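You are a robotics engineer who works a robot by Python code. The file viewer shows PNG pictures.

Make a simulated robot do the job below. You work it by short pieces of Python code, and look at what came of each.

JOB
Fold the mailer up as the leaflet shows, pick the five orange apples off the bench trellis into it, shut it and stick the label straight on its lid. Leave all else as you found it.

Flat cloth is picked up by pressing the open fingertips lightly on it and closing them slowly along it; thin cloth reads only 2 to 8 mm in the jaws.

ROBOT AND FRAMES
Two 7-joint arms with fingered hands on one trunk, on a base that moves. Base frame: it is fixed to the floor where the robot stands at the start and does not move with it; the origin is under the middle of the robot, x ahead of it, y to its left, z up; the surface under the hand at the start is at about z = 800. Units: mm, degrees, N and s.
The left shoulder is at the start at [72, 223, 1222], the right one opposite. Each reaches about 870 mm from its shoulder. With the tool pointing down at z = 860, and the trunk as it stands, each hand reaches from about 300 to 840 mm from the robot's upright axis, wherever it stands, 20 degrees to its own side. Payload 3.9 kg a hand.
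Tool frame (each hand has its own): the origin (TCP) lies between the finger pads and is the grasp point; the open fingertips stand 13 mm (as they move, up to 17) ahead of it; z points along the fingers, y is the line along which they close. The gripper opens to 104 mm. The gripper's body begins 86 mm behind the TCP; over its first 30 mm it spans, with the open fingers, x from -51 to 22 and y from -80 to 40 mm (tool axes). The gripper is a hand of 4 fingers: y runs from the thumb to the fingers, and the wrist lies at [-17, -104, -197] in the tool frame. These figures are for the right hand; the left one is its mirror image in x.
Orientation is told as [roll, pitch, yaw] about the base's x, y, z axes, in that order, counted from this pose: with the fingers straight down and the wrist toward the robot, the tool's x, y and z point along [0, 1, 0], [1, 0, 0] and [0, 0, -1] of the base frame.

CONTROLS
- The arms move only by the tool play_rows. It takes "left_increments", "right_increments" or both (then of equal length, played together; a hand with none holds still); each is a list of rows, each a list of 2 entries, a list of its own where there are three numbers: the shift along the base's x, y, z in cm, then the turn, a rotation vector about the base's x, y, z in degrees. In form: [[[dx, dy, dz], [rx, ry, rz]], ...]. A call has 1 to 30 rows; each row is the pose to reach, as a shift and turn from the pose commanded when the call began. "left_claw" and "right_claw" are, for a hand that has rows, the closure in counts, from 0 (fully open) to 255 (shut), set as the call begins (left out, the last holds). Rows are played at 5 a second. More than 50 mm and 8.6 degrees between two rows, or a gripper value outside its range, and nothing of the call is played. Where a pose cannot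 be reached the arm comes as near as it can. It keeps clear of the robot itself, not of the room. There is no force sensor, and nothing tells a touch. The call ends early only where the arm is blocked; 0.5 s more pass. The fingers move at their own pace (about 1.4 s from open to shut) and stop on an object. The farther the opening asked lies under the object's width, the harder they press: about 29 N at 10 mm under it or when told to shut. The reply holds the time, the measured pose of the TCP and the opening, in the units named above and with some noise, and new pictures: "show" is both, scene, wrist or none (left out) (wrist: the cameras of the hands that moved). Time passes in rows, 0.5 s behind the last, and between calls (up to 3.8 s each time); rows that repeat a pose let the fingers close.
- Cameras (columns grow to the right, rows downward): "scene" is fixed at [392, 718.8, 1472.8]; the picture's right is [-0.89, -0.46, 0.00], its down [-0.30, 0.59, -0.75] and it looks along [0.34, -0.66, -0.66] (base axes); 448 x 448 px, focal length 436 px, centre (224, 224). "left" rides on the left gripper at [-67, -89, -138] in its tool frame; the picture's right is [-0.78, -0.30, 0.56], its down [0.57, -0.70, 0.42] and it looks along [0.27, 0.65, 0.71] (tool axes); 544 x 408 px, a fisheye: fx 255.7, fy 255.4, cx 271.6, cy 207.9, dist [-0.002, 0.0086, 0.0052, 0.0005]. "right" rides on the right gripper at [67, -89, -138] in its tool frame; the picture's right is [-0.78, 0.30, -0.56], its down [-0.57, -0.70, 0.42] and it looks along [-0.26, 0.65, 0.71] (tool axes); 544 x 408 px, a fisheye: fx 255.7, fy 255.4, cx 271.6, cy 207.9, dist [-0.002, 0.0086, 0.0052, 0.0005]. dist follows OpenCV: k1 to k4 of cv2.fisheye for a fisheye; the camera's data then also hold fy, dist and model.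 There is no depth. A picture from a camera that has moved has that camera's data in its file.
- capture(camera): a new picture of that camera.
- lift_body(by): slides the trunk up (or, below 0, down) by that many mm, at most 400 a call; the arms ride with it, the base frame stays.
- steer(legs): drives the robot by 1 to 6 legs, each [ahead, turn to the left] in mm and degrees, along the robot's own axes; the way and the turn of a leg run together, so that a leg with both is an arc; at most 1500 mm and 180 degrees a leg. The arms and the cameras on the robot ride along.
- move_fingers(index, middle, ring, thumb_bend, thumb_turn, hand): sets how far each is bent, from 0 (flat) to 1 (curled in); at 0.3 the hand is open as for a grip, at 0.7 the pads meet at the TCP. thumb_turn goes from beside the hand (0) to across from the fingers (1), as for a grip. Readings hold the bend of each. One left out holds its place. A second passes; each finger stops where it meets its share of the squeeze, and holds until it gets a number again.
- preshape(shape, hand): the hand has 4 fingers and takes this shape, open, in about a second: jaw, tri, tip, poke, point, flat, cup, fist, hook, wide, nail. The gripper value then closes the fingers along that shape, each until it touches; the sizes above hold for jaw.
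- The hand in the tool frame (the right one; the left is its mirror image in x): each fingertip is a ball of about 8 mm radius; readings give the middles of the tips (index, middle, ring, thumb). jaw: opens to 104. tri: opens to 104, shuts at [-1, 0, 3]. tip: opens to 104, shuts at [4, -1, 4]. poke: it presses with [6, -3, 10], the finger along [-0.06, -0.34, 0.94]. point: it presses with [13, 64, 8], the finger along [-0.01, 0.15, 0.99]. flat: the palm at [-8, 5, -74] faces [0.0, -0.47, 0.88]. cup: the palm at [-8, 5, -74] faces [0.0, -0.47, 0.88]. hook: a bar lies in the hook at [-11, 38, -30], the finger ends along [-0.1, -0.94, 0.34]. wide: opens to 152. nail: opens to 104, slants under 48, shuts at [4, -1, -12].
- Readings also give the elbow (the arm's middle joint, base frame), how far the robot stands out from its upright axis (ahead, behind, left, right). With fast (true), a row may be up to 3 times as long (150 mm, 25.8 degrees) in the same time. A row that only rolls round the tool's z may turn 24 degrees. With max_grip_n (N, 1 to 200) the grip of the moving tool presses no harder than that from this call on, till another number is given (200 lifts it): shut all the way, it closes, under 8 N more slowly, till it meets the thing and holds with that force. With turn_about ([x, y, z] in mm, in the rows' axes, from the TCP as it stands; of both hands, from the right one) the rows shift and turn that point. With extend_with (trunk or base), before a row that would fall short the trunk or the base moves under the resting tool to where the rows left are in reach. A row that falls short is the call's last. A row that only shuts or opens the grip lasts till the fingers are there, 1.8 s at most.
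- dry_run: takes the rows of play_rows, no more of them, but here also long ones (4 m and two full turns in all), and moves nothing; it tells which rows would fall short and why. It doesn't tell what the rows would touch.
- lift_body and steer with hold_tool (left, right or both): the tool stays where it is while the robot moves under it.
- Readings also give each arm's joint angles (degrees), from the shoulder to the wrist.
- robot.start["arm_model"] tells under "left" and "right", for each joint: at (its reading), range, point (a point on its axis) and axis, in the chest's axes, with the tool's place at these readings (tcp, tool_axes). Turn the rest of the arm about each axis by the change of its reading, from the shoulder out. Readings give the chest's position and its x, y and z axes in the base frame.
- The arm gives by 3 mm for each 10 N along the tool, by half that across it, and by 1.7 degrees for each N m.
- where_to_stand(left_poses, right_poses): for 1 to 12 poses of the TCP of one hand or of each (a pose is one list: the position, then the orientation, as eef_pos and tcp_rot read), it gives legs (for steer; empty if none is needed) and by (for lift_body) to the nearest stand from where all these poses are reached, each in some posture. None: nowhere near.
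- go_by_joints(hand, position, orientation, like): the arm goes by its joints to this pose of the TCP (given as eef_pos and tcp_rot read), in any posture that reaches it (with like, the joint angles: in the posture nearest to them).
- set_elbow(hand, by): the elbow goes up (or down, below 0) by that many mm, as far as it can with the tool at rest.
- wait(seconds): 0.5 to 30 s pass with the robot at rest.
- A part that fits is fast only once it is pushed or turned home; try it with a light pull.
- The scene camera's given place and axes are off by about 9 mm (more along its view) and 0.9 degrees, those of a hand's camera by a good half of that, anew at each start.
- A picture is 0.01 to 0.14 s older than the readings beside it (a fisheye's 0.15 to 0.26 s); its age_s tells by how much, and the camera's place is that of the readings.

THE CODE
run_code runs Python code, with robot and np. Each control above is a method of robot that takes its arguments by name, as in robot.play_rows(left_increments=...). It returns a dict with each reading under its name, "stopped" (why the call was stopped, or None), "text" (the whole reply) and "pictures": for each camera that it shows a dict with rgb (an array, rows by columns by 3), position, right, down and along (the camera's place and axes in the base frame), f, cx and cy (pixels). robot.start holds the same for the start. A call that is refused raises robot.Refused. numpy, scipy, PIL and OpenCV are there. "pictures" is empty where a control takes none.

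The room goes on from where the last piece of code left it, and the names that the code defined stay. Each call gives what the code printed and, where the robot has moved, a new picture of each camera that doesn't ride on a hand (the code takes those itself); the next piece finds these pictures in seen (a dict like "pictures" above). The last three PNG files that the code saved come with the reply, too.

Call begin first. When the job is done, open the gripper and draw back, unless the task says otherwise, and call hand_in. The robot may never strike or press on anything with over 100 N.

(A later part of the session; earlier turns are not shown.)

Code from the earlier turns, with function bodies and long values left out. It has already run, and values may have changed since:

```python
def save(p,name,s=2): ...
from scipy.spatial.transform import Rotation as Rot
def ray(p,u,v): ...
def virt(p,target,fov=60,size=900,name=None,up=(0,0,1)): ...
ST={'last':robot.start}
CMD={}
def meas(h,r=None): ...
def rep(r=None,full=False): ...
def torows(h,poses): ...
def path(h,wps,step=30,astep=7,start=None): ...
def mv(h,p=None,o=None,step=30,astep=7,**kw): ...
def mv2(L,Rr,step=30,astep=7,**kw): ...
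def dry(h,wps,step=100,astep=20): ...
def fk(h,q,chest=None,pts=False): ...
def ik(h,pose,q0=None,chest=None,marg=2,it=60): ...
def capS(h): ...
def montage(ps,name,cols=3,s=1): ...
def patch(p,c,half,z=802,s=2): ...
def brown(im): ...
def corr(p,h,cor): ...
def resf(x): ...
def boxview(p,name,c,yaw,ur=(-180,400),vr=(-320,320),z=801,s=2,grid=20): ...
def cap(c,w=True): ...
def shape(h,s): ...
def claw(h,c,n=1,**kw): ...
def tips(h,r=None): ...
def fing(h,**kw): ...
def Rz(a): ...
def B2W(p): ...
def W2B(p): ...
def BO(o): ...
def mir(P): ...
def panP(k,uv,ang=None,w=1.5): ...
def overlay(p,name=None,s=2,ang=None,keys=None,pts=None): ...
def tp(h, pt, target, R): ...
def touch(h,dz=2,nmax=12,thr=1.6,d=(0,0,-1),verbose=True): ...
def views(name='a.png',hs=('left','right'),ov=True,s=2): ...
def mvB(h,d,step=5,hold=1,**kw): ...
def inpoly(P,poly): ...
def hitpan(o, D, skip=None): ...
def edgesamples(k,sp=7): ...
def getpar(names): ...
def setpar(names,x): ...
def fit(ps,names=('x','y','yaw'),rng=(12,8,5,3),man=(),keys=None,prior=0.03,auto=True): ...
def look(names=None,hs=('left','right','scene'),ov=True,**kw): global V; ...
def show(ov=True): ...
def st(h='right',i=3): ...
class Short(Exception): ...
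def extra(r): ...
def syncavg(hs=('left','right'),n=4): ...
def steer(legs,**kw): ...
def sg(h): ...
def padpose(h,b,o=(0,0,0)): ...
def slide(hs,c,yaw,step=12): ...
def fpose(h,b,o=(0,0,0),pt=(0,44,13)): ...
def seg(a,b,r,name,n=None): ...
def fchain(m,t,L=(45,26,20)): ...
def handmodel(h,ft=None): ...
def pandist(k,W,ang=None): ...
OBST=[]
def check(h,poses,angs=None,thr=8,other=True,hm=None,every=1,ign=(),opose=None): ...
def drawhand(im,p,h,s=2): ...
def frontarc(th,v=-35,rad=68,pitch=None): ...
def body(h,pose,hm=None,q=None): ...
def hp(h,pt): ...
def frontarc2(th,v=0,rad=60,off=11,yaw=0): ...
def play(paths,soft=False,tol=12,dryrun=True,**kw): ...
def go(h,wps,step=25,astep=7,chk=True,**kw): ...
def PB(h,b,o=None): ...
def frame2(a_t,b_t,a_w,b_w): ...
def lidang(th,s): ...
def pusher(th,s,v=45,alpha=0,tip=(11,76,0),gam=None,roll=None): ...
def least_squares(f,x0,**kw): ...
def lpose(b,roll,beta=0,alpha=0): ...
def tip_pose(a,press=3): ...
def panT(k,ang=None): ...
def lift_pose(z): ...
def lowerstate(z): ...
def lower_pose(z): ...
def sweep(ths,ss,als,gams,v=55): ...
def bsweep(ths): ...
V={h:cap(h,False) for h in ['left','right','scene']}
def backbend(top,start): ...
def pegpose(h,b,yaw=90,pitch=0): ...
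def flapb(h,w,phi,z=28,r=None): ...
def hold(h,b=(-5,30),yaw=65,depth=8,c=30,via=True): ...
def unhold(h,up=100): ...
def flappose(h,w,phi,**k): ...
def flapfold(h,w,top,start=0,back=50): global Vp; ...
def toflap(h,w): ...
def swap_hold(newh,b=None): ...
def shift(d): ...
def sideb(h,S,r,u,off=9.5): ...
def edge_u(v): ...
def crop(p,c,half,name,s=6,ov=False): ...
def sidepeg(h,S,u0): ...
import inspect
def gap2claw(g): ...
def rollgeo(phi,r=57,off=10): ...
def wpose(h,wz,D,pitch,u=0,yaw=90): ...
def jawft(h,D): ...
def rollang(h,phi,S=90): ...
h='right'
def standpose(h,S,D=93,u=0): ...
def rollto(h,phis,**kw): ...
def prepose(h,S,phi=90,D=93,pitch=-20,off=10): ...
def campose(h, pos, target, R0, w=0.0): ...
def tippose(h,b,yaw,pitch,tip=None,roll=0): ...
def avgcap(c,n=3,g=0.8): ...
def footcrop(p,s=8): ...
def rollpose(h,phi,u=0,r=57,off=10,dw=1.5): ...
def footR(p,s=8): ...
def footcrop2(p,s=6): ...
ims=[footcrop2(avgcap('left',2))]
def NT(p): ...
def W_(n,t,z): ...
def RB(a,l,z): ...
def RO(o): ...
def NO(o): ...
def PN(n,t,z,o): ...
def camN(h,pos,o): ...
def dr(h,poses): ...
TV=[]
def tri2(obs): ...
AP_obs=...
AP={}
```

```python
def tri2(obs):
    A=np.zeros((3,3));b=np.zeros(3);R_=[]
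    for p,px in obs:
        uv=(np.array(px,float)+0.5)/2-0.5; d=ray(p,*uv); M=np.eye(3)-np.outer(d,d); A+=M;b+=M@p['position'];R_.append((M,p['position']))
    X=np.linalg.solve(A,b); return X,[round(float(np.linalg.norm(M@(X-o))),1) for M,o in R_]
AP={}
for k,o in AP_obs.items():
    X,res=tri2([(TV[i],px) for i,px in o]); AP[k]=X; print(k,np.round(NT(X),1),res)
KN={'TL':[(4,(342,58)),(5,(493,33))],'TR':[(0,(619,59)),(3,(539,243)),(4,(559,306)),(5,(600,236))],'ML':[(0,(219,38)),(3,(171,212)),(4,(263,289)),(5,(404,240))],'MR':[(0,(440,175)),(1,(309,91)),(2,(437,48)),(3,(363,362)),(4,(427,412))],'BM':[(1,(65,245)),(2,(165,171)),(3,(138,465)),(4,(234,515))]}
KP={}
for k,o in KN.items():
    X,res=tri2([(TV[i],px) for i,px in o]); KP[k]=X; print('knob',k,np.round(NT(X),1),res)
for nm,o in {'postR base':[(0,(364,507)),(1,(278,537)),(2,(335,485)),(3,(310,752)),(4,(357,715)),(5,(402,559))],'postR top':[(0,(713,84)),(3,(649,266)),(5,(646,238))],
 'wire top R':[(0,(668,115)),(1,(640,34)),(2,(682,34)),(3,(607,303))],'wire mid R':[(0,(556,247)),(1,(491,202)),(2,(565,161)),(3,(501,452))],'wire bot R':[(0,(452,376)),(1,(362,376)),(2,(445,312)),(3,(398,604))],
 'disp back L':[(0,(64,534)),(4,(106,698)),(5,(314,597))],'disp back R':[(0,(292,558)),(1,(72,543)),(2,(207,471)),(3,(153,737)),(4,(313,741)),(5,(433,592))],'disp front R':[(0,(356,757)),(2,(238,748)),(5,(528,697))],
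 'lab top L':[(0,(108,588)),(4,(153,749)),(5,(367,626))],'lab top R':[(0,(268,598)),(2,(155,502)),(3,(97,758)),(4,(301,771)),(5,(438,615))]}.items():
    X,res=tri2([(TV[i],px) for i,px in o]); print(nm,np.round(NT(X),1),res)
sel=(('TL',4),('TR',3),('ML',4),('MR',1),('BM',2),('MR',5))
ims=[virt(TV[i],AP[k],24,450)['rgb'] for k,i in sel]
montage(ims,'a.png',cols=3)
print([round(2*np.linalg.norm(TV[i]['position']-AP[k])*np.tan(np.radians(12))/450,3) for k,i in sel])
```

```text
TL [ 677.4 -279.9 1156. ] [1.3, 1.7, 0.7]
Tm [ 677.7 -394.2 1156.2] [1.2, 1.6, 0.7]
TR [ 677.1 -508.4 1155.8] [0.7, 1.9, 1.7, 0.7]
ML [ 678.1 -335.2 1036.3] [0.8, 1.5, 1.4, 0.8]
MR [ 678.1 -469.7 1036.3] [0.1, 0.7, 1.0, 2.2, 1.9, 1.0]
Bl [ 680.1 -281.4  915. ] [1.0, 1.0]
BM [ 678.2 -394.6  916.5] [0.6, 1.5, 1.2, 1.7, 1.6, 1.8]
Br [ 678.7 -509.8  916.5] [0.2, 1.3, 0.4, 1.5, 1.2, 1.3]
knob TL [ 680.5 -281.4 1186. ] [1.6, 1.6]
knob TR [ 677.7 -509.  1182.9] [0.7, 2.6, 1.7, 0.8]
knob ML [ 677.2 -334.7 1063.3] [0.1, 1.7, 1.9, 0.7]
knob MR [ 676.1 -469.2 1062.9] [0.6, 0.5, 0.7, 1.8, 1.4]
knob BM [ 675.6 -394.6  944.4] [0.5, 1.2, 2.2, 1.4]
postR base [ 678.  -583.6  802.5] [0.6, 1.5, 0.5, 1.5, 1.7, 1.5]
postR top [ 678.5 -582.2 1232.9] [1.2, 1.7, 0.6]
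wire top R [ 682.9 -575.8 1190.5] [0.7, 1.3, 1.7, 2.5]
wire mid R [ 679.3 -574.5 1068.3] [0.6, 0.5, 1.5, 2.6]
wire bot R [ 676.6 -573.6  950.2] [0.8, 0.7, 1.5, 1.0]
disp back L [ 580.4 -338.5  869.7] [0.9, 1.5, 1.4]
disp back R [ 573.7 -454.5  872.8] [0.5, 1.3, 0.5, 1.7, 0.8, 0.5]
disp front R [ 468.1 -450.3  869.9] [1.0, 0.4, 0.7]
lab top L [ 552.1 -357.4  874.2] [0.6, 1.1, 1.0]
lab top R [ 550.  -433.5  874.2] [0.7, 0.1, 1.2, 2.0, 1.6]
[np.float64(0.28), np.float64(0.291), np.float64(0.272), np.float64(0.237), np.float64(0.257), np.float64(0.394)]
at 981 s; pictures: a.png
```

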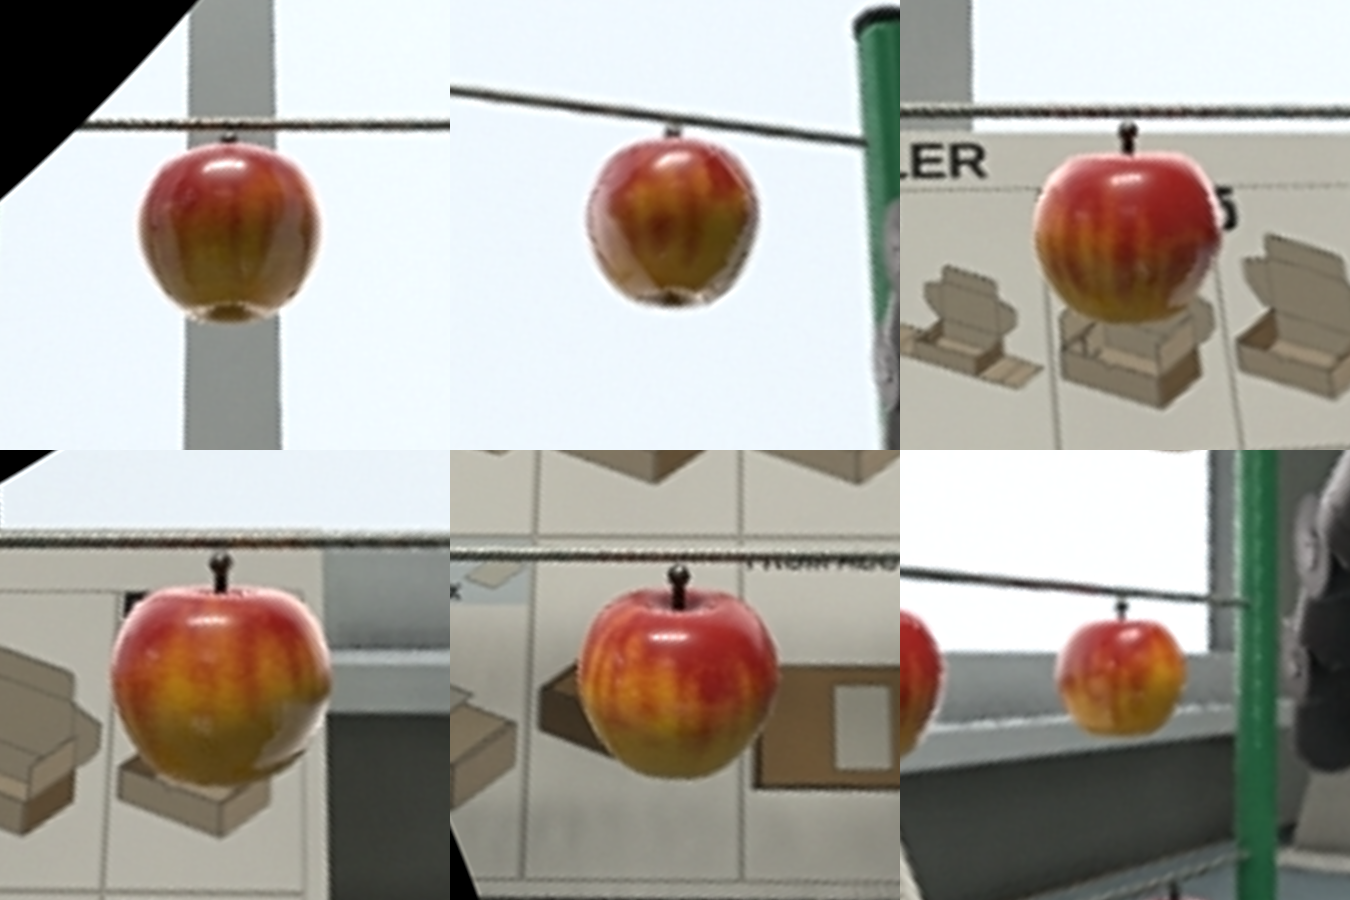

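```python
APN={'TL':(678,-280,1156),'TR':(678,-508.5,1156),'ML':(678,-335,1036),'MR':(678,-469.5,1036),'BM':(678,-394.5,916.5),'Tm':(678,-394,1156),'Bl':(678,-281,916),'Br':(678,-509.5,916.5)}
OB0=[o for o in OBST if o[3]!='post']
def setobst(skip=()):
    O=list(OB0)
    for t in (-207,-583): O.append((W_(678,t,800),W_(678,t,1233),10,'post'))
    for z in (1190,1069,950): O.append((W_(678,-207,z),W_(678,-583,z),1.5,'wire%d'%z))
    for k,p in APN.items():
        if k not in skip: O.append((W_(*p),W_(*p)+[0,0,0.1],26,'ap'+k))
    for t in np.arange(-348,-446,-16): O.append((W_(430,t,864),W_(572,t,864),10,'disp'))
    O.append((W_(766,-97,800),W_(766,-480,800),5,'leaf')); O.append((W_(933,-97,1058),W_(933,-480,1058),5,'leaf'))
    OBST[:]=O
picked=[]
setobst()
def Rgrasp(tilt,yaw=0):
    t=np.radians(tilt); z=np.array([np.cos(t),0,-np.sin(t)]); y=np.array([0,-1.,0]); x=np.cross(y,z)
    return Rz(-14+yaw)@np.c_[x,y,z]
AC=np.array([-1,0,-4.])
def gpose(k,tilt,back=0,yaw=0): return tp(h,AC+[0,0,back],W_(*APN[k]),Rgrasp(tilt,yaw))
def rollup(k,tilt,d,yaw=0,pull=0):
    kn=W_(*APN[k])+[0,0,27]; return tp(h,AC+Rgrasp(tilt,yaw).T@[0,0,27+pull],kn,Rgrasp(tilt+d,yaw))
shape(h,'tri'); claw(h,60,3); print(ST['last']['right_fingertips'])
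for k,tilt in (('ML',5),('MR',5),('TL',0),('TR',0),('BM',22)):
    setobst([k]); ps=[gpose(k,tilt,b) for b in (120,60,30,0)]+[rollup(k,tilt,d) for d in (15,30,40)]
    print(k,dr(h,ps)); check(h,ps)
setobst()
for yaw in (0,25,45,65,90):
    print(yaw,[dr(h,[PN(480,-150,1050,[0,-10,0]),PB(h,[-20,v,130],[0,0,yaw]),PB(h,[u,v,28],[0,0,yaw])])[:120] for u,v in ((15,70),(-40,-50))])
```

```text
[[11.1, 46.6, 4.5], [-11.0, 46.6, 3.7], [-29.6, -6.4, -54.2], [-0.2, -48.1, 2.8]]
ML ok
check right 7 {'wire1069/indextip': (18.4, 2), 'wire1069/index3': (11.2, 4), 'wire1069/index2': (9.4, 6)} q [ 35. -11.  18.  97. -49. -78.  89.]
MR ok
check right 7 {'wire1069/indextip': (18.4, 2), 'wire1069/index3': (11.2, 4), 'wire1069/index2': (9.4, 6)} q [ 34.   8.  23.  92. -30. -76.  84.]
TL ok
check right 7 {'post/thumbtip': (6.9, 4), 'wire1190/indextip': (21.2, 2), 'post/thumb2': (7.0, 3), 'wire1190/index3': (11.0, 6), 'apTm/middle2': (24.0, 3)} q [ 48. -15.  17.  98. -57. -86.  86.]
TR ok
check right 7 {'post/indextip': (17.2, 2), 'wire1190/indextip': (21.2, 2), 'post/middle2': (1.4, 3), 'wire1190/index3': (11.0, 6), 'post/middle3': (7.1, 4), 'post/index3': (8.8, 5)} q [ 47.  15.  29.  91. -26. -81.  76.]
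BM ok
check right 7 {'wire950/indextip': (11.5, 2), 'wire950/index2': (6.1, 6), 'wire1069/cam': (-0.9, 6), 'apML/cam': (5.4, 6)} q [ 33.  -3.  22.  81. -43. -78.  86.]
0 ["right hand would fall short: row 2, 3 (row 2: the arm would meet the robot's body; short by 29.0 mm and 1.0 degrees; no ", 'ok']
25 ["right hand would fall short: row 3 (row 3: the arm would meet the robot's body; short by 46.0 mm and 0.0 degrees; the la", 'ok']
45 ['ok', 'ok']
65 ['ok', 'ok']
90 ["right hand would fall short: row 3 (row 3: the arm would meet the robot's body; short by 32.0 mm and 0.0 degrees; the la", 'ok']
at 984 s; pictures: scene
```

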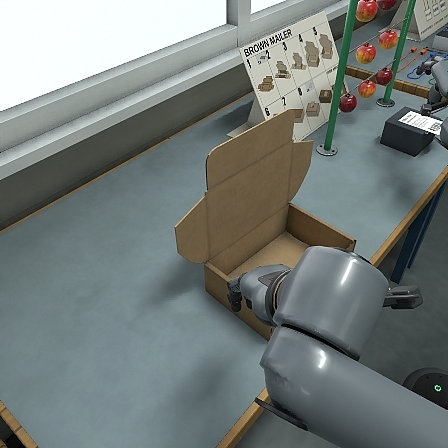

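```python
k='MR'; tilt=5; setobst([k]); claw(h,80,1,max_grip_n=18)
go(h,[gpose(k,tilt,130),gpose(k,tilt,55)],step=20)
p=cap(h); overlay(p,'a.png',keys=[],pts=np.array([W_(*APN[k])]+list(tips(h)))) 
go(h,[gpose(k,tilt,0)],step=8); rep()
p=cap(h); overlay(p,'b.png',keys=[],pts=np.array([W_(*APN[k])]+list(tips(h))))
s_=cap('scene'); crop(s_,(385,45),55,'c.png',s=7)
```

```text
check right 17 {} q [ 16.  -8.  29. 103. -35. -28. 106.]
check right 7 {'wire1069/indextip': (12.0, 5), 'wire1069/index3': (12.0, 6)} q [ 14.  14.  14.  89. -47. -34. 142.]
left [480.  397.3 998.8] [ -0.1  -0.1 -43.4] gap 92.1 err [-0.6 -0.3 -1.2] [-0.1 -0.  -0.1]
right [ 548.2 -621.4 1036.2] [  85.2   -0.1 -104. ] gap 73.1 err [-0.  -0.8 -0.4] [-0.1 -0.2  0. ]
t 991.1 base [0.4, 17.9, -13.3] chest [0.8, 18.9, 1190.1] stopped None
at 992 s; pictures: scene, a.png, b.png, c.png
```

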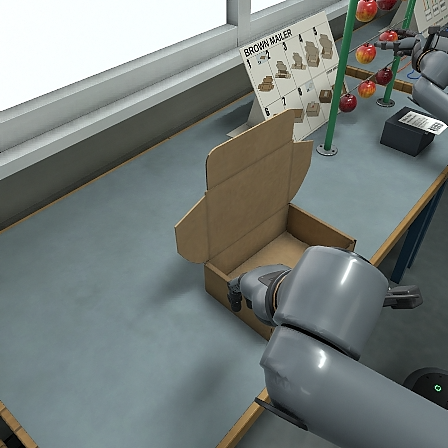

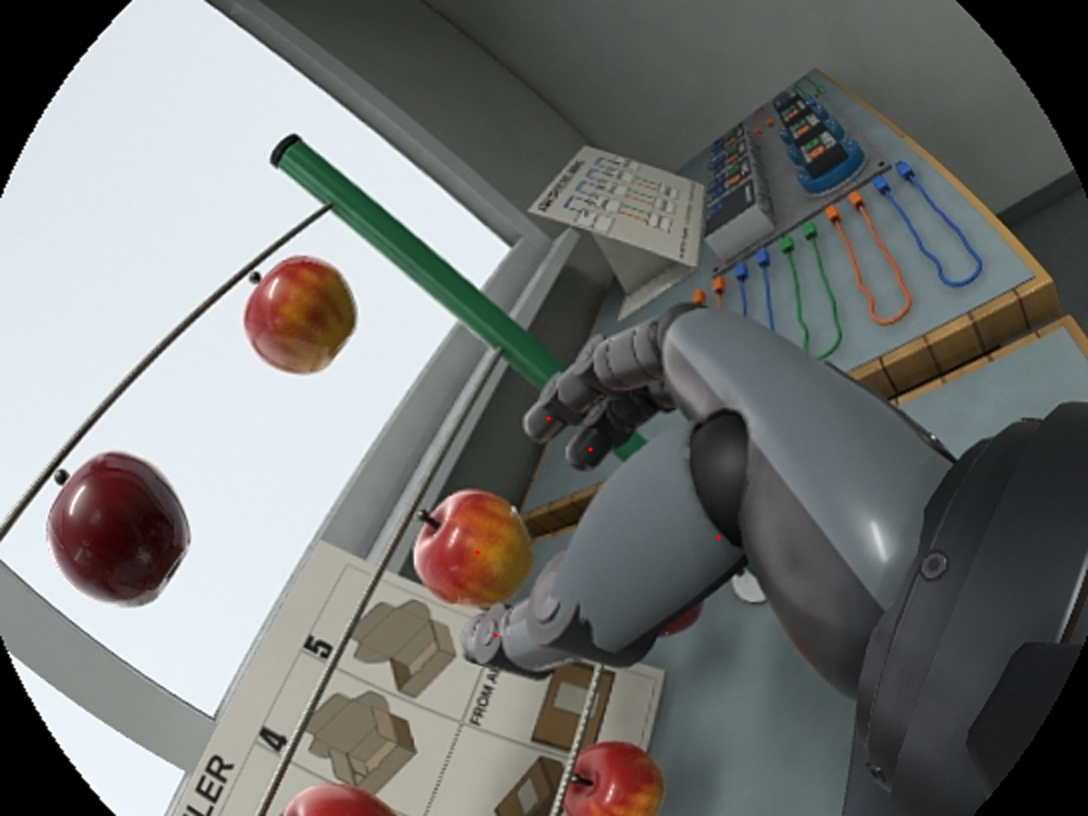

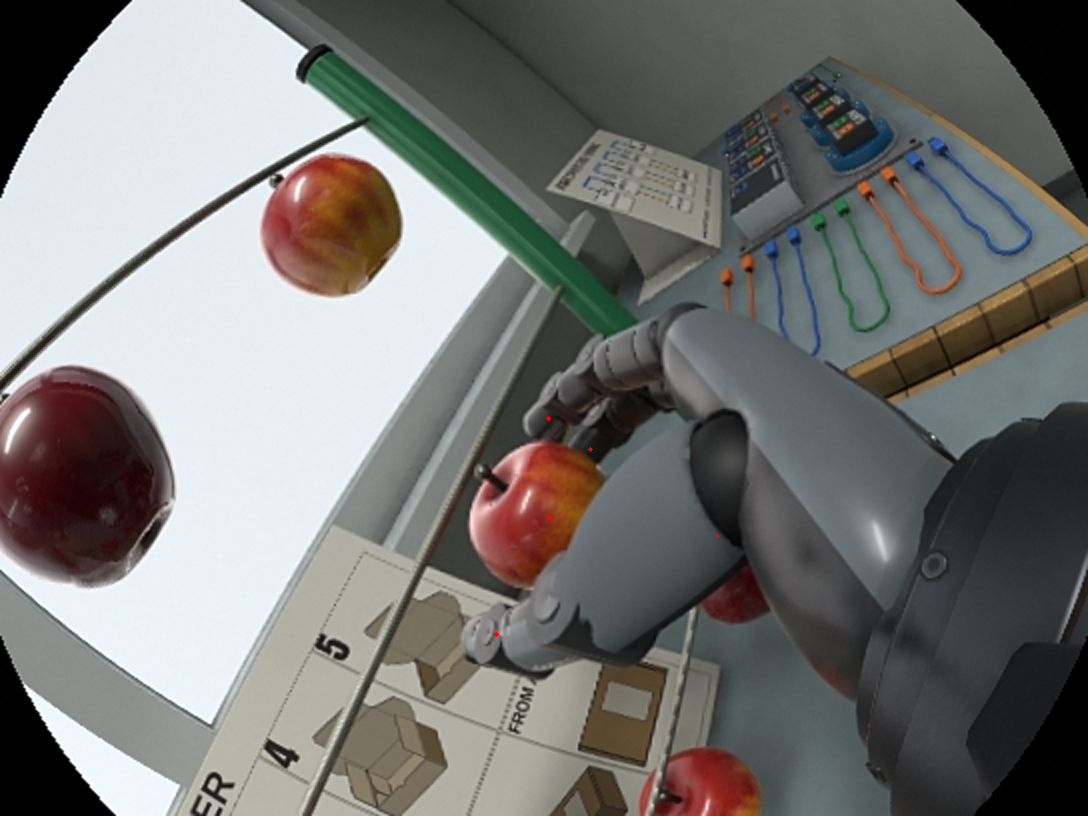

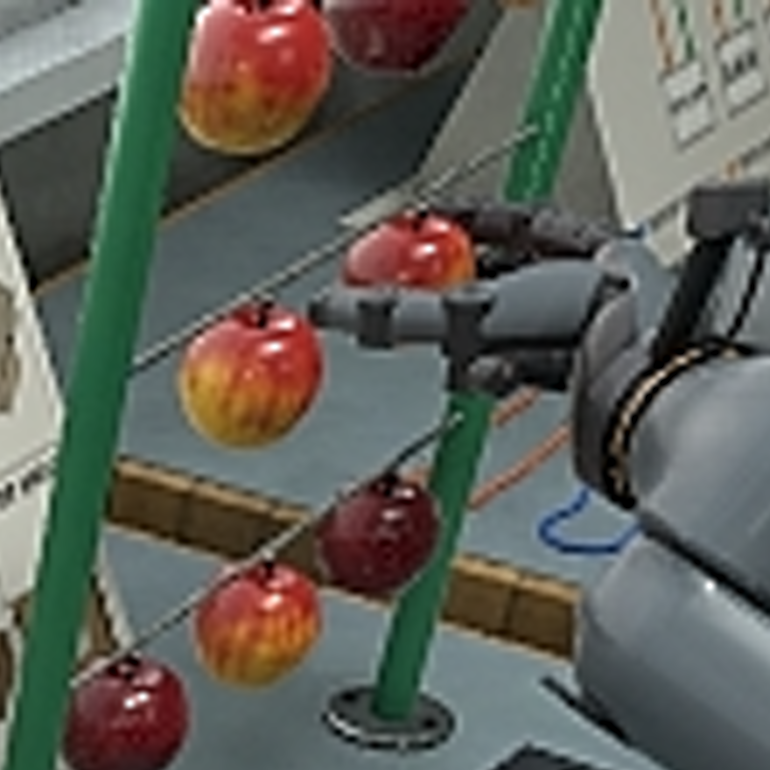

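```python
claw(h,255,6,max_grip_n=18); rep(full=True)
ims=[crop(cap(h),(265,255),70,None,s=4)]
ws=[rollup(k,tilt,d) for d in (10,20,30,36)]; check(h,ws)
for ps in ws:
    go(h,[ps],step=5,astep=2.5,chk=False); m=meas(h); print(np.round(NT(m[0]-CMD[h][0]),1),np.round(Rot.from_matrix(m[1]@CMD[h][1].T).as_rotvec(degrees=True),1),ST['last']['right_gripper_opening'] if 'right_gripper_opening' in ST['last'] else '')
    ims.append(crop(cap(h),(265,255),70,None,s=4))
montage(ims,'a.png',cols=3); rep()
```

```text
left [480.1 397.3 998.8] [ -0.1  -0.1 -43.4] gap 92.1 err [-0.5 -0.3 -1.2] [-0.1 -0.  -0.1]
   j [-30.7, 60.8, 44.4, 102.4, -84.2, 79.9, 134.8] elb [91.5, 492.9, 1087.4] bend [0.35, 0.35, 0.35, 0.34, 0.98] tips [[-12.3, 52.4, 3.4], [11.0, 52.5, 4.0], [33.6, 52.8, 0.3], [-0.3, -53.7, 2.7]]
right [ 548.2 -621.3 1036. ] [  85.2   -0.1 -104. ] gap 38.1 err [-0.  -0.7 -0.6] [-0.1 -0.2  0. ]
   j [14.3, 13.9, 13.8, 88.2, -47.0, -33.1, 141.9] elb [100.0, -310.6, 927.6] bend [0.55, 0.58, 1.0, 0.55, 1.0] tips [[9.5, 26.8, 4.0], [-11.6, 24.3, 4.5], [-30.0, -5.5, -63.6], [-0.8, -28.5, 2.8]]
t 994.9 base [0.4, 17.9, -13.3] chest [0.9, 18.8, 1190.1] stopped None
check right 4 {'wire1069/index2': (10.6, 3)} q [ 23.  27.   7.  96. -14. -78. 104.]
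[ 0.2 -0.4  0.2] [ 0.2 -0.   0. ] 
[-0.5 -0.1  0.6] [ 0.1 -0.1  0.1] 
[ 0.3 -1.4 -1.2] [0.2 0.  0. ] 
[-1.3 -0.6 -1.6] [ 0.  -0.2 -0.1] 
left [480.2 396.8 999. ] [  0.   -0.1 -43.4] gap 92.1 err [-0.4 -0.8 -1. ] [-0.1 -0.1 -0.1]
right [ 531.  -617.  1037.8] [  49.2    0.  -104.1] gap 36.8 err [-1.4 -0.4 -1.5] [-0.  -0.2 -0.1]
t 1001.9 base [0.4, 17.9, -13.3] chest [0.7, 17.7, 1190.2] stopped None
at 1002 s; pictures: scene, a.png
```

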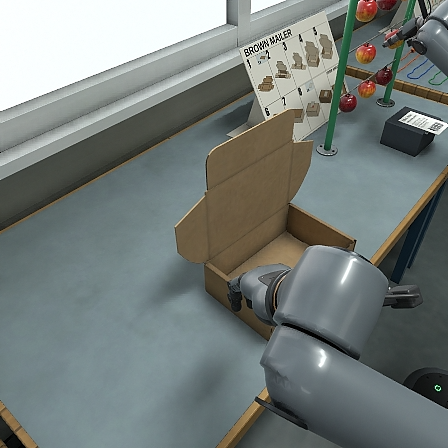

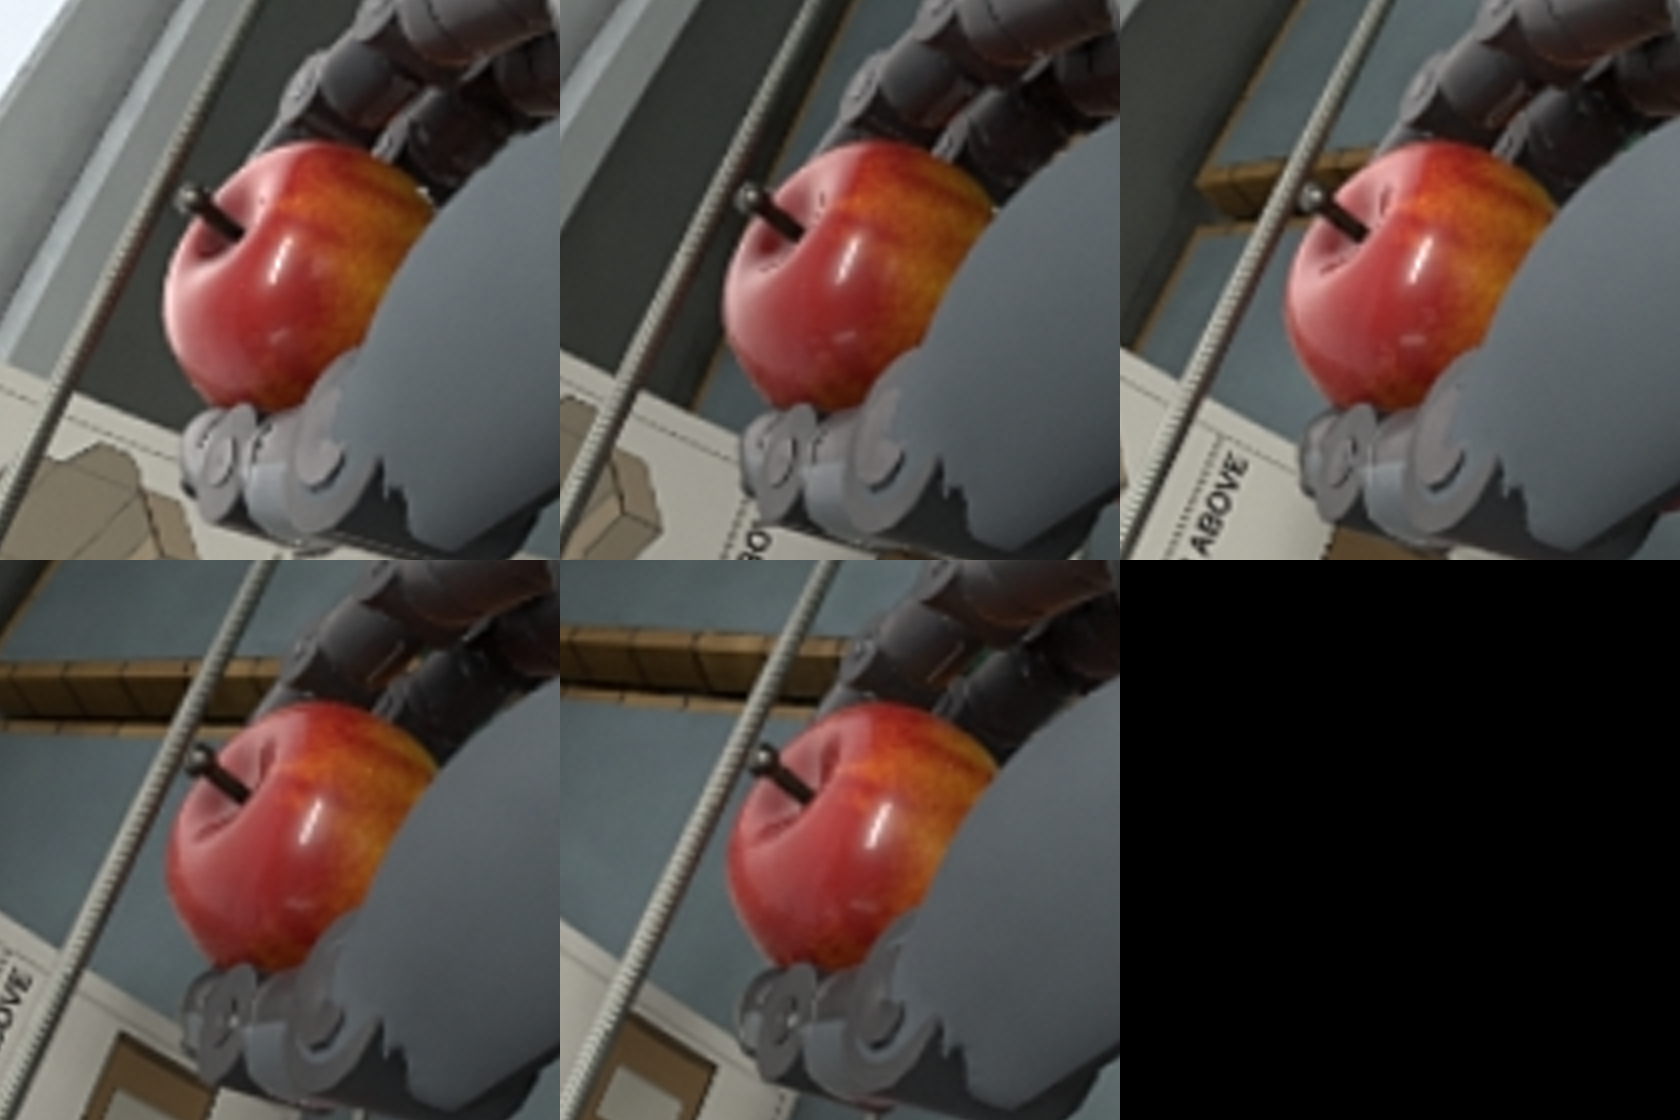

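```python
ims=[]
for pl in (2,4,7,11,16):
    go(h,[rollup(k,tilt,36,pull=pl)],step=1.5,chk=False); m=meas(h); print(pl,np.round(CMD[h][1].T@(m[0]-CMD[h][0]),1),np.round(Rot.from_matrix(m[1]@CMD[h][1].T).as_rotvec(degrees=True),1))
    ims.append(crop(cap(h,w=False),(265,255),70,None,s=4))
montage(ims,'a.png',cols=3); rep()
```

```text
2 [0.7 0.5 0.5] [-0.1 -0.3 -0.1]
4 [-0.3 -0.3 -0.1] [-0.1 -0.3 -0.1]
7 [ 0.  -0.3  0.4] [-0.1 -0.3 -0.1]
11 [ 1.3 -0.1  0.5] [-0.1 -0.3 -0.1]
16 [0.8 0.4 0.2] [-0.  -0.2 -0.1]
left [480.1 397.3 998.8] [ -0.1  -0.1 -43.4] gap 92.1 err [-0.5 -0.3 -1.2] [-0.1 -0.  -0.1]
right [ 523.9 -614.9 1026.8] [  49.2    0.  -104.1] gap 36.8 err [ 0.6 -0.5  0.5] [-0.  -0.2 -0.1]
t 1006.0 base [0.4, 17.9, -13.3] chest [0.6, 18.2, 1190.2] stopped None
at 1006 s; pictures: scene, a.png
```

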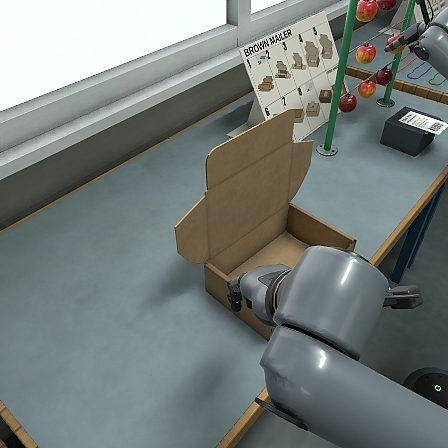

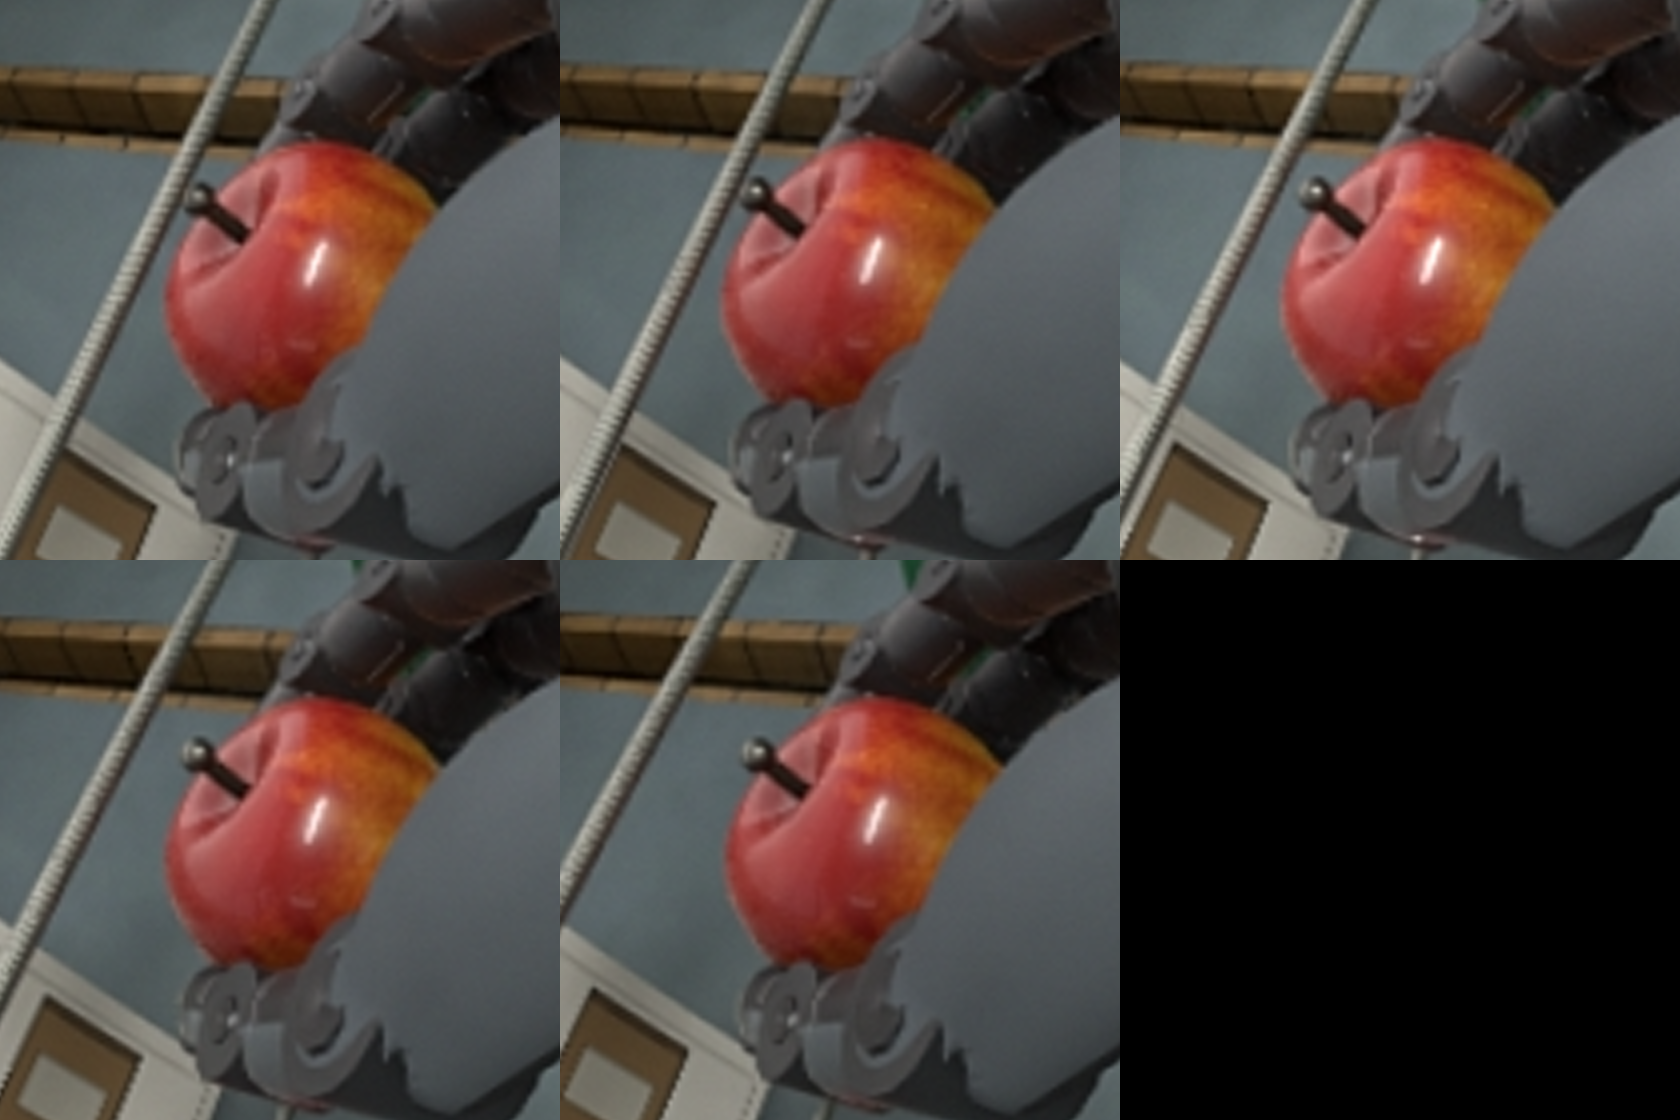

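```python
picked.append('MR'); setobst(picked)
p_,R_=CMD[h]
w=path(h,[(p_+W_(-90,0,20),R_),PN(540,-400,1030,[15,0,-55]),PN(520,-260,1020,[0,0,-10])],25,7)
check(h,w); print(dr(h,w[:30]))
play({h:w}); rep(full=True)
steer([[-70,0],[0,45],[184,0],[0,-45.7],[-60,0]])
print(NT(ST['last']['robot x, y, heading'][:2])); rep(full=True)
for yaw in (0,15,90):
    print(yaw,[dr(h,[PB(h,[-20,v,130],[0,0,yaw]),PB(h,[u,v,28],[0,0,yaw])])[:120] for u,v in ((10,88),(10,-66),(-45,0))])
look(['x','y','yaw','B'],hs=('left','right','scene'),rng=(6,3),keys=['LID','T','WL','WR','F','base','SL','SR','B'])
```

```text
check right 18 {} q [  17.   41.   -6.  132.   28. -104.   41.]
ok
left [480.1 397.4 998.8] [ -0.1  -0.1 -43.4] gap 92.1 err [-0.5 -0.2 -1.2] [-0.1 -0.  -0.1]
   j [-30.7, 60.8, 44.4, 102.4, -84.2, 79.9, 134.8] elb [89.5, 492.0, 1084.8] bend [0.35, 0.35, 0.35, 0.34, 0.98] tips [[-12.3, 52.4, 3.4], [11.0, 52.5, 4.0], [33.6, 52.8, 0.3], [-0.3, -53.7, 2.7]]
right [ 442.1 -377.5 1019.8] [ -0.2   0.2 -23.9] gap 36.0 err [ 0.4  0.6 -0.2] [-0.1  0.3  0.1]
   j [16.9, 41.2, -6.1, 131.4, 28.3, -103.9, 41.1] elb [84.0, -415.2, 989.8] bend [0.55, 0.58, 1.0, 0.57, 1.0] tips [[9.5, 26.8, 4.0], [-11.4, 22.9, 3.7], [-29.7, -3.3, -63.4], [0.2, -28.8, 3.3]]
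t 1010.1 base [0.4, 17.9, -13.3] chest [0.7, 18.3, 1189.7] stopped None
[] None [35.0, 147.0, -14.0]
[ -1.6 151.1]
left [514.8 518.  999.6] [  0.   -0.1 -44. ] gap 92.1 err [-0.2  0.   0.1] [-0. -0.  0.]
   j [-30.7, 60.8, 44.4, 102.4, -84.2, 79.9, 134.8] elb [123.5, 615.3, 1084.1] bend [0.35, 0.35, 0.35, 0.34, 0.98] tips [[-12.3, 52.4, 3.4], [11.0, 52.5, 4.0], [33.6, 52.8, 0.3], [-0.3, -53.7, 2.7]]
right [ 468.2 -254.4 1018.5] [ -0.1   0.  -24.6] gap 36.5 err [-0.2  0.   0.1] [-0.  0.  0.]
   j [16.8, 41.1, -6.0, 131.3, 28.3, -103.9, 41.2] elb [107.5, -290.5, 989.0] bend [0.56, 0.59, 1.0, 0.57, 1.0] tips [[9.5, 26.8, 4.0], [-11.1, 22.5, 2.8], [-29.7, -3.3, -63.4], [0.2, -28.8, 3.3]]
t 1029.4 base [35.0, 147.0, -14.0] chest [31.3, 144.4, 1188.7] stopped None
0 ['ok', 'ok', 'ok']
15 ['ok', 'ok', 'ok']
90 ['ok', 'ok', 'ok']
fit {'x': 554.1, 'y': 148.2, 'yaw': -18.4, 'B': 89.3} med res 0.44 {'T': 32, 'WL': 45, 'WR': 53, 'F': 68, 'base': 68, 'SL': 18, 'SR': 61, 'LID': 2}
at 1030 s; pictures: scene, left.png, right.png, scene.png
```

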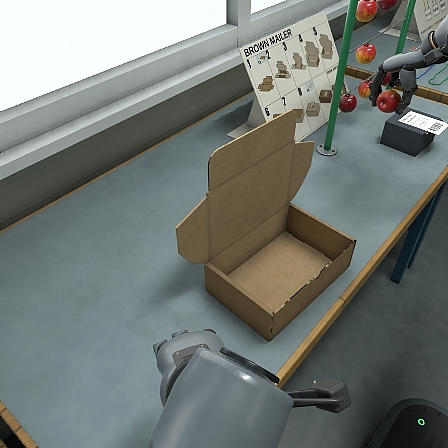

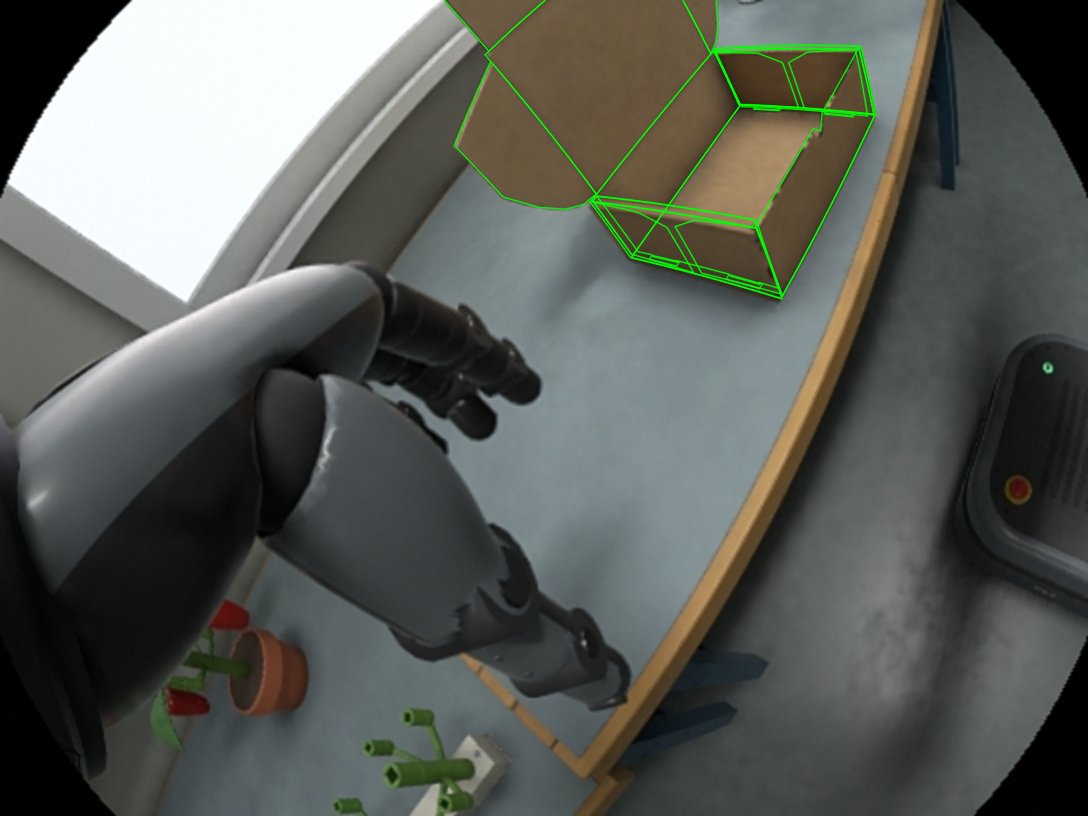

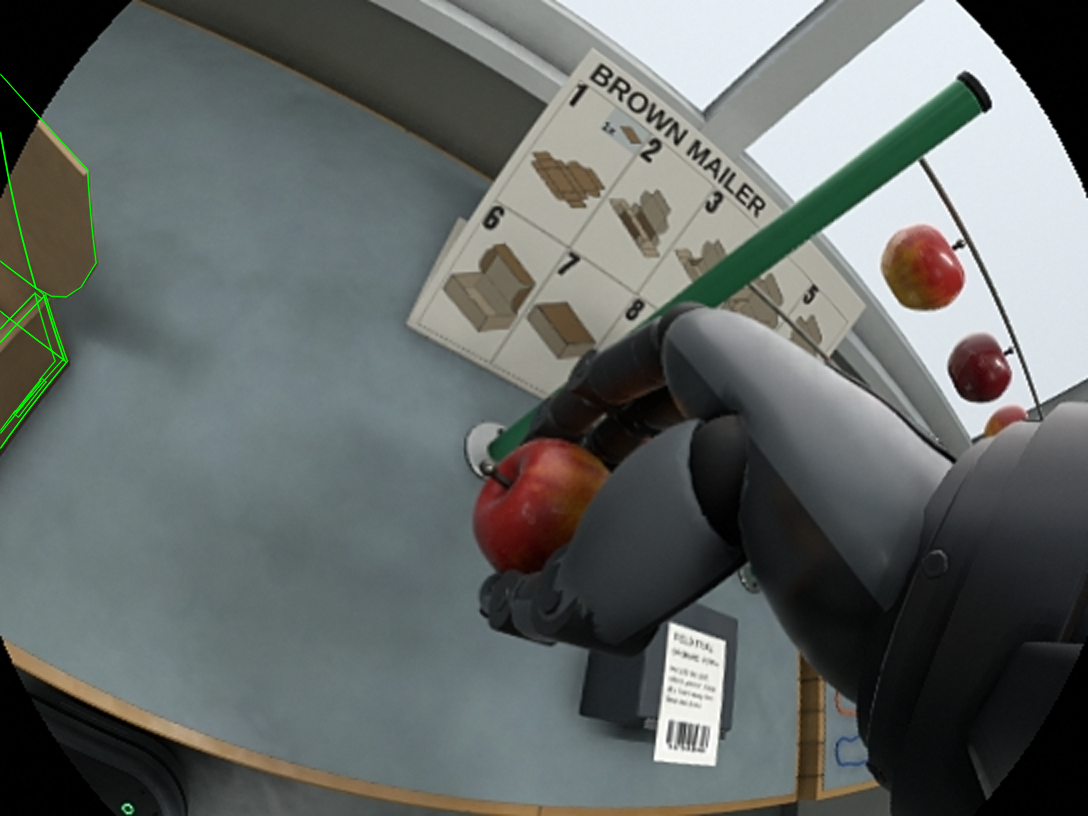

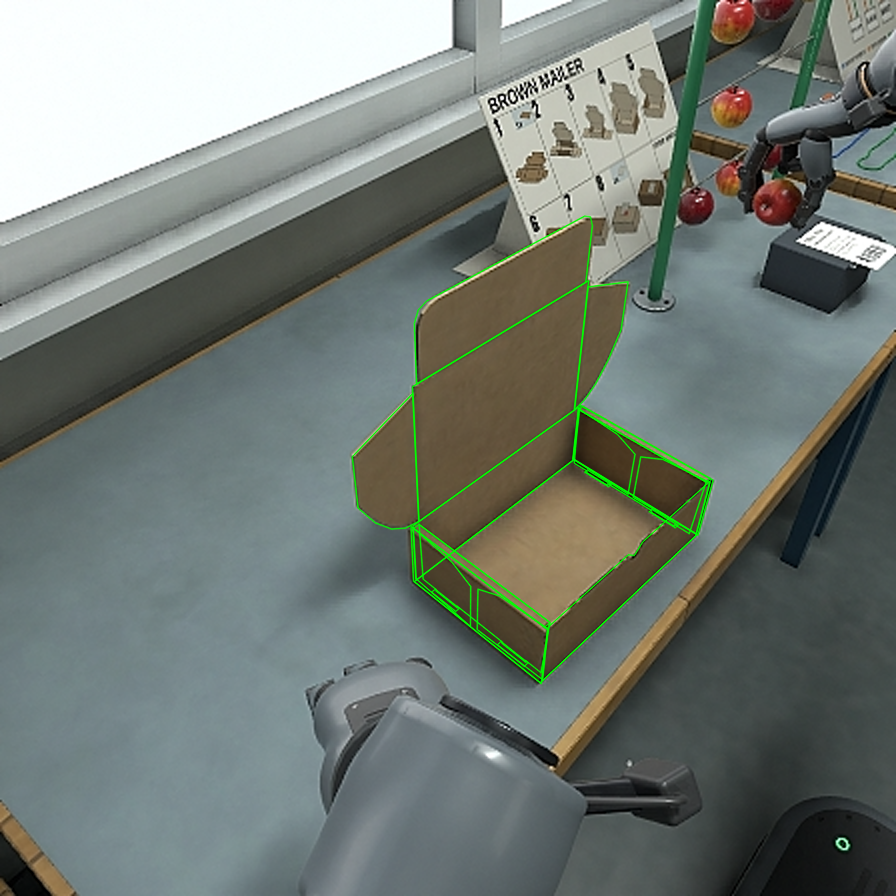

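```python
p=V['right']; d=ray(p,271,254); m=meas(h)
for dist in (175,181,187): print(dist,np.round(m[1].T@(p['position']+dist*d-m[0]),1))
INB=[]
def setobst2():
    setobst(picked)
    for b in INB: OBST.append((B2W(b),B2W(b)+[0,0,0.1],25.5,'inbox'))
def aplace(u,v,z,yaw): return tp(h,AC,B2W([u,v,z]),BO([0,0,yaw]))
def tobox(u,v,yaw):
    setobst2()
    w=path(h,[PN(480,0,990,[0,0,min(yaw,30)*0.7]),aplace(min(u,0),v,140,yaw),aplace(u,v,70,yaw)],28,7); check(h,w,thr=10); play({h:w})
    check(h,[aplace(u,v,29,yaw)],hm=handmodel(h,[[10,38,4],[-11,38,4],[-30,-6,-55],[0,-38,3]]),thr=10)
tobox(13,76,0)
for z in (40,33,30,28):
    go(h,[aplace(13,76,z,0)],step=5,chk=False); print(z,np.round(meas(h)[0]-CMD[h][0],1))
look(hs=('right','left','scene'),ov=False)
```

```text
175 [ 1.6  2.6 -6.6]
181 [-0.5  5.7 -1.9]
187 [-2.7  8.7  2.8]
check right 22 {} q [ 52.  -8. -64.  72.   6. -91.  82.]
check right 1 {'B/index1': (8.8, 0), 'B/index2': (9.8, 0), 'B/middle1': (3.4, 0), 'B/middle2': (4.4, 0), 'B/middle3': (9.5, 0), 'LID/middle1': (9.9, 0)} q [ 64.  -2. -82.  72.  25. -82.  97.]
40 [-0.3 -1.2  2. ]
33 [ 0.5 -1.9  1.2]
30 [ 1.2 -1.9  1.5]
28 [-0.5 -1.4  2. ]
at 1039 s; pictures: scene, right.png, left.png, scene.png
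```

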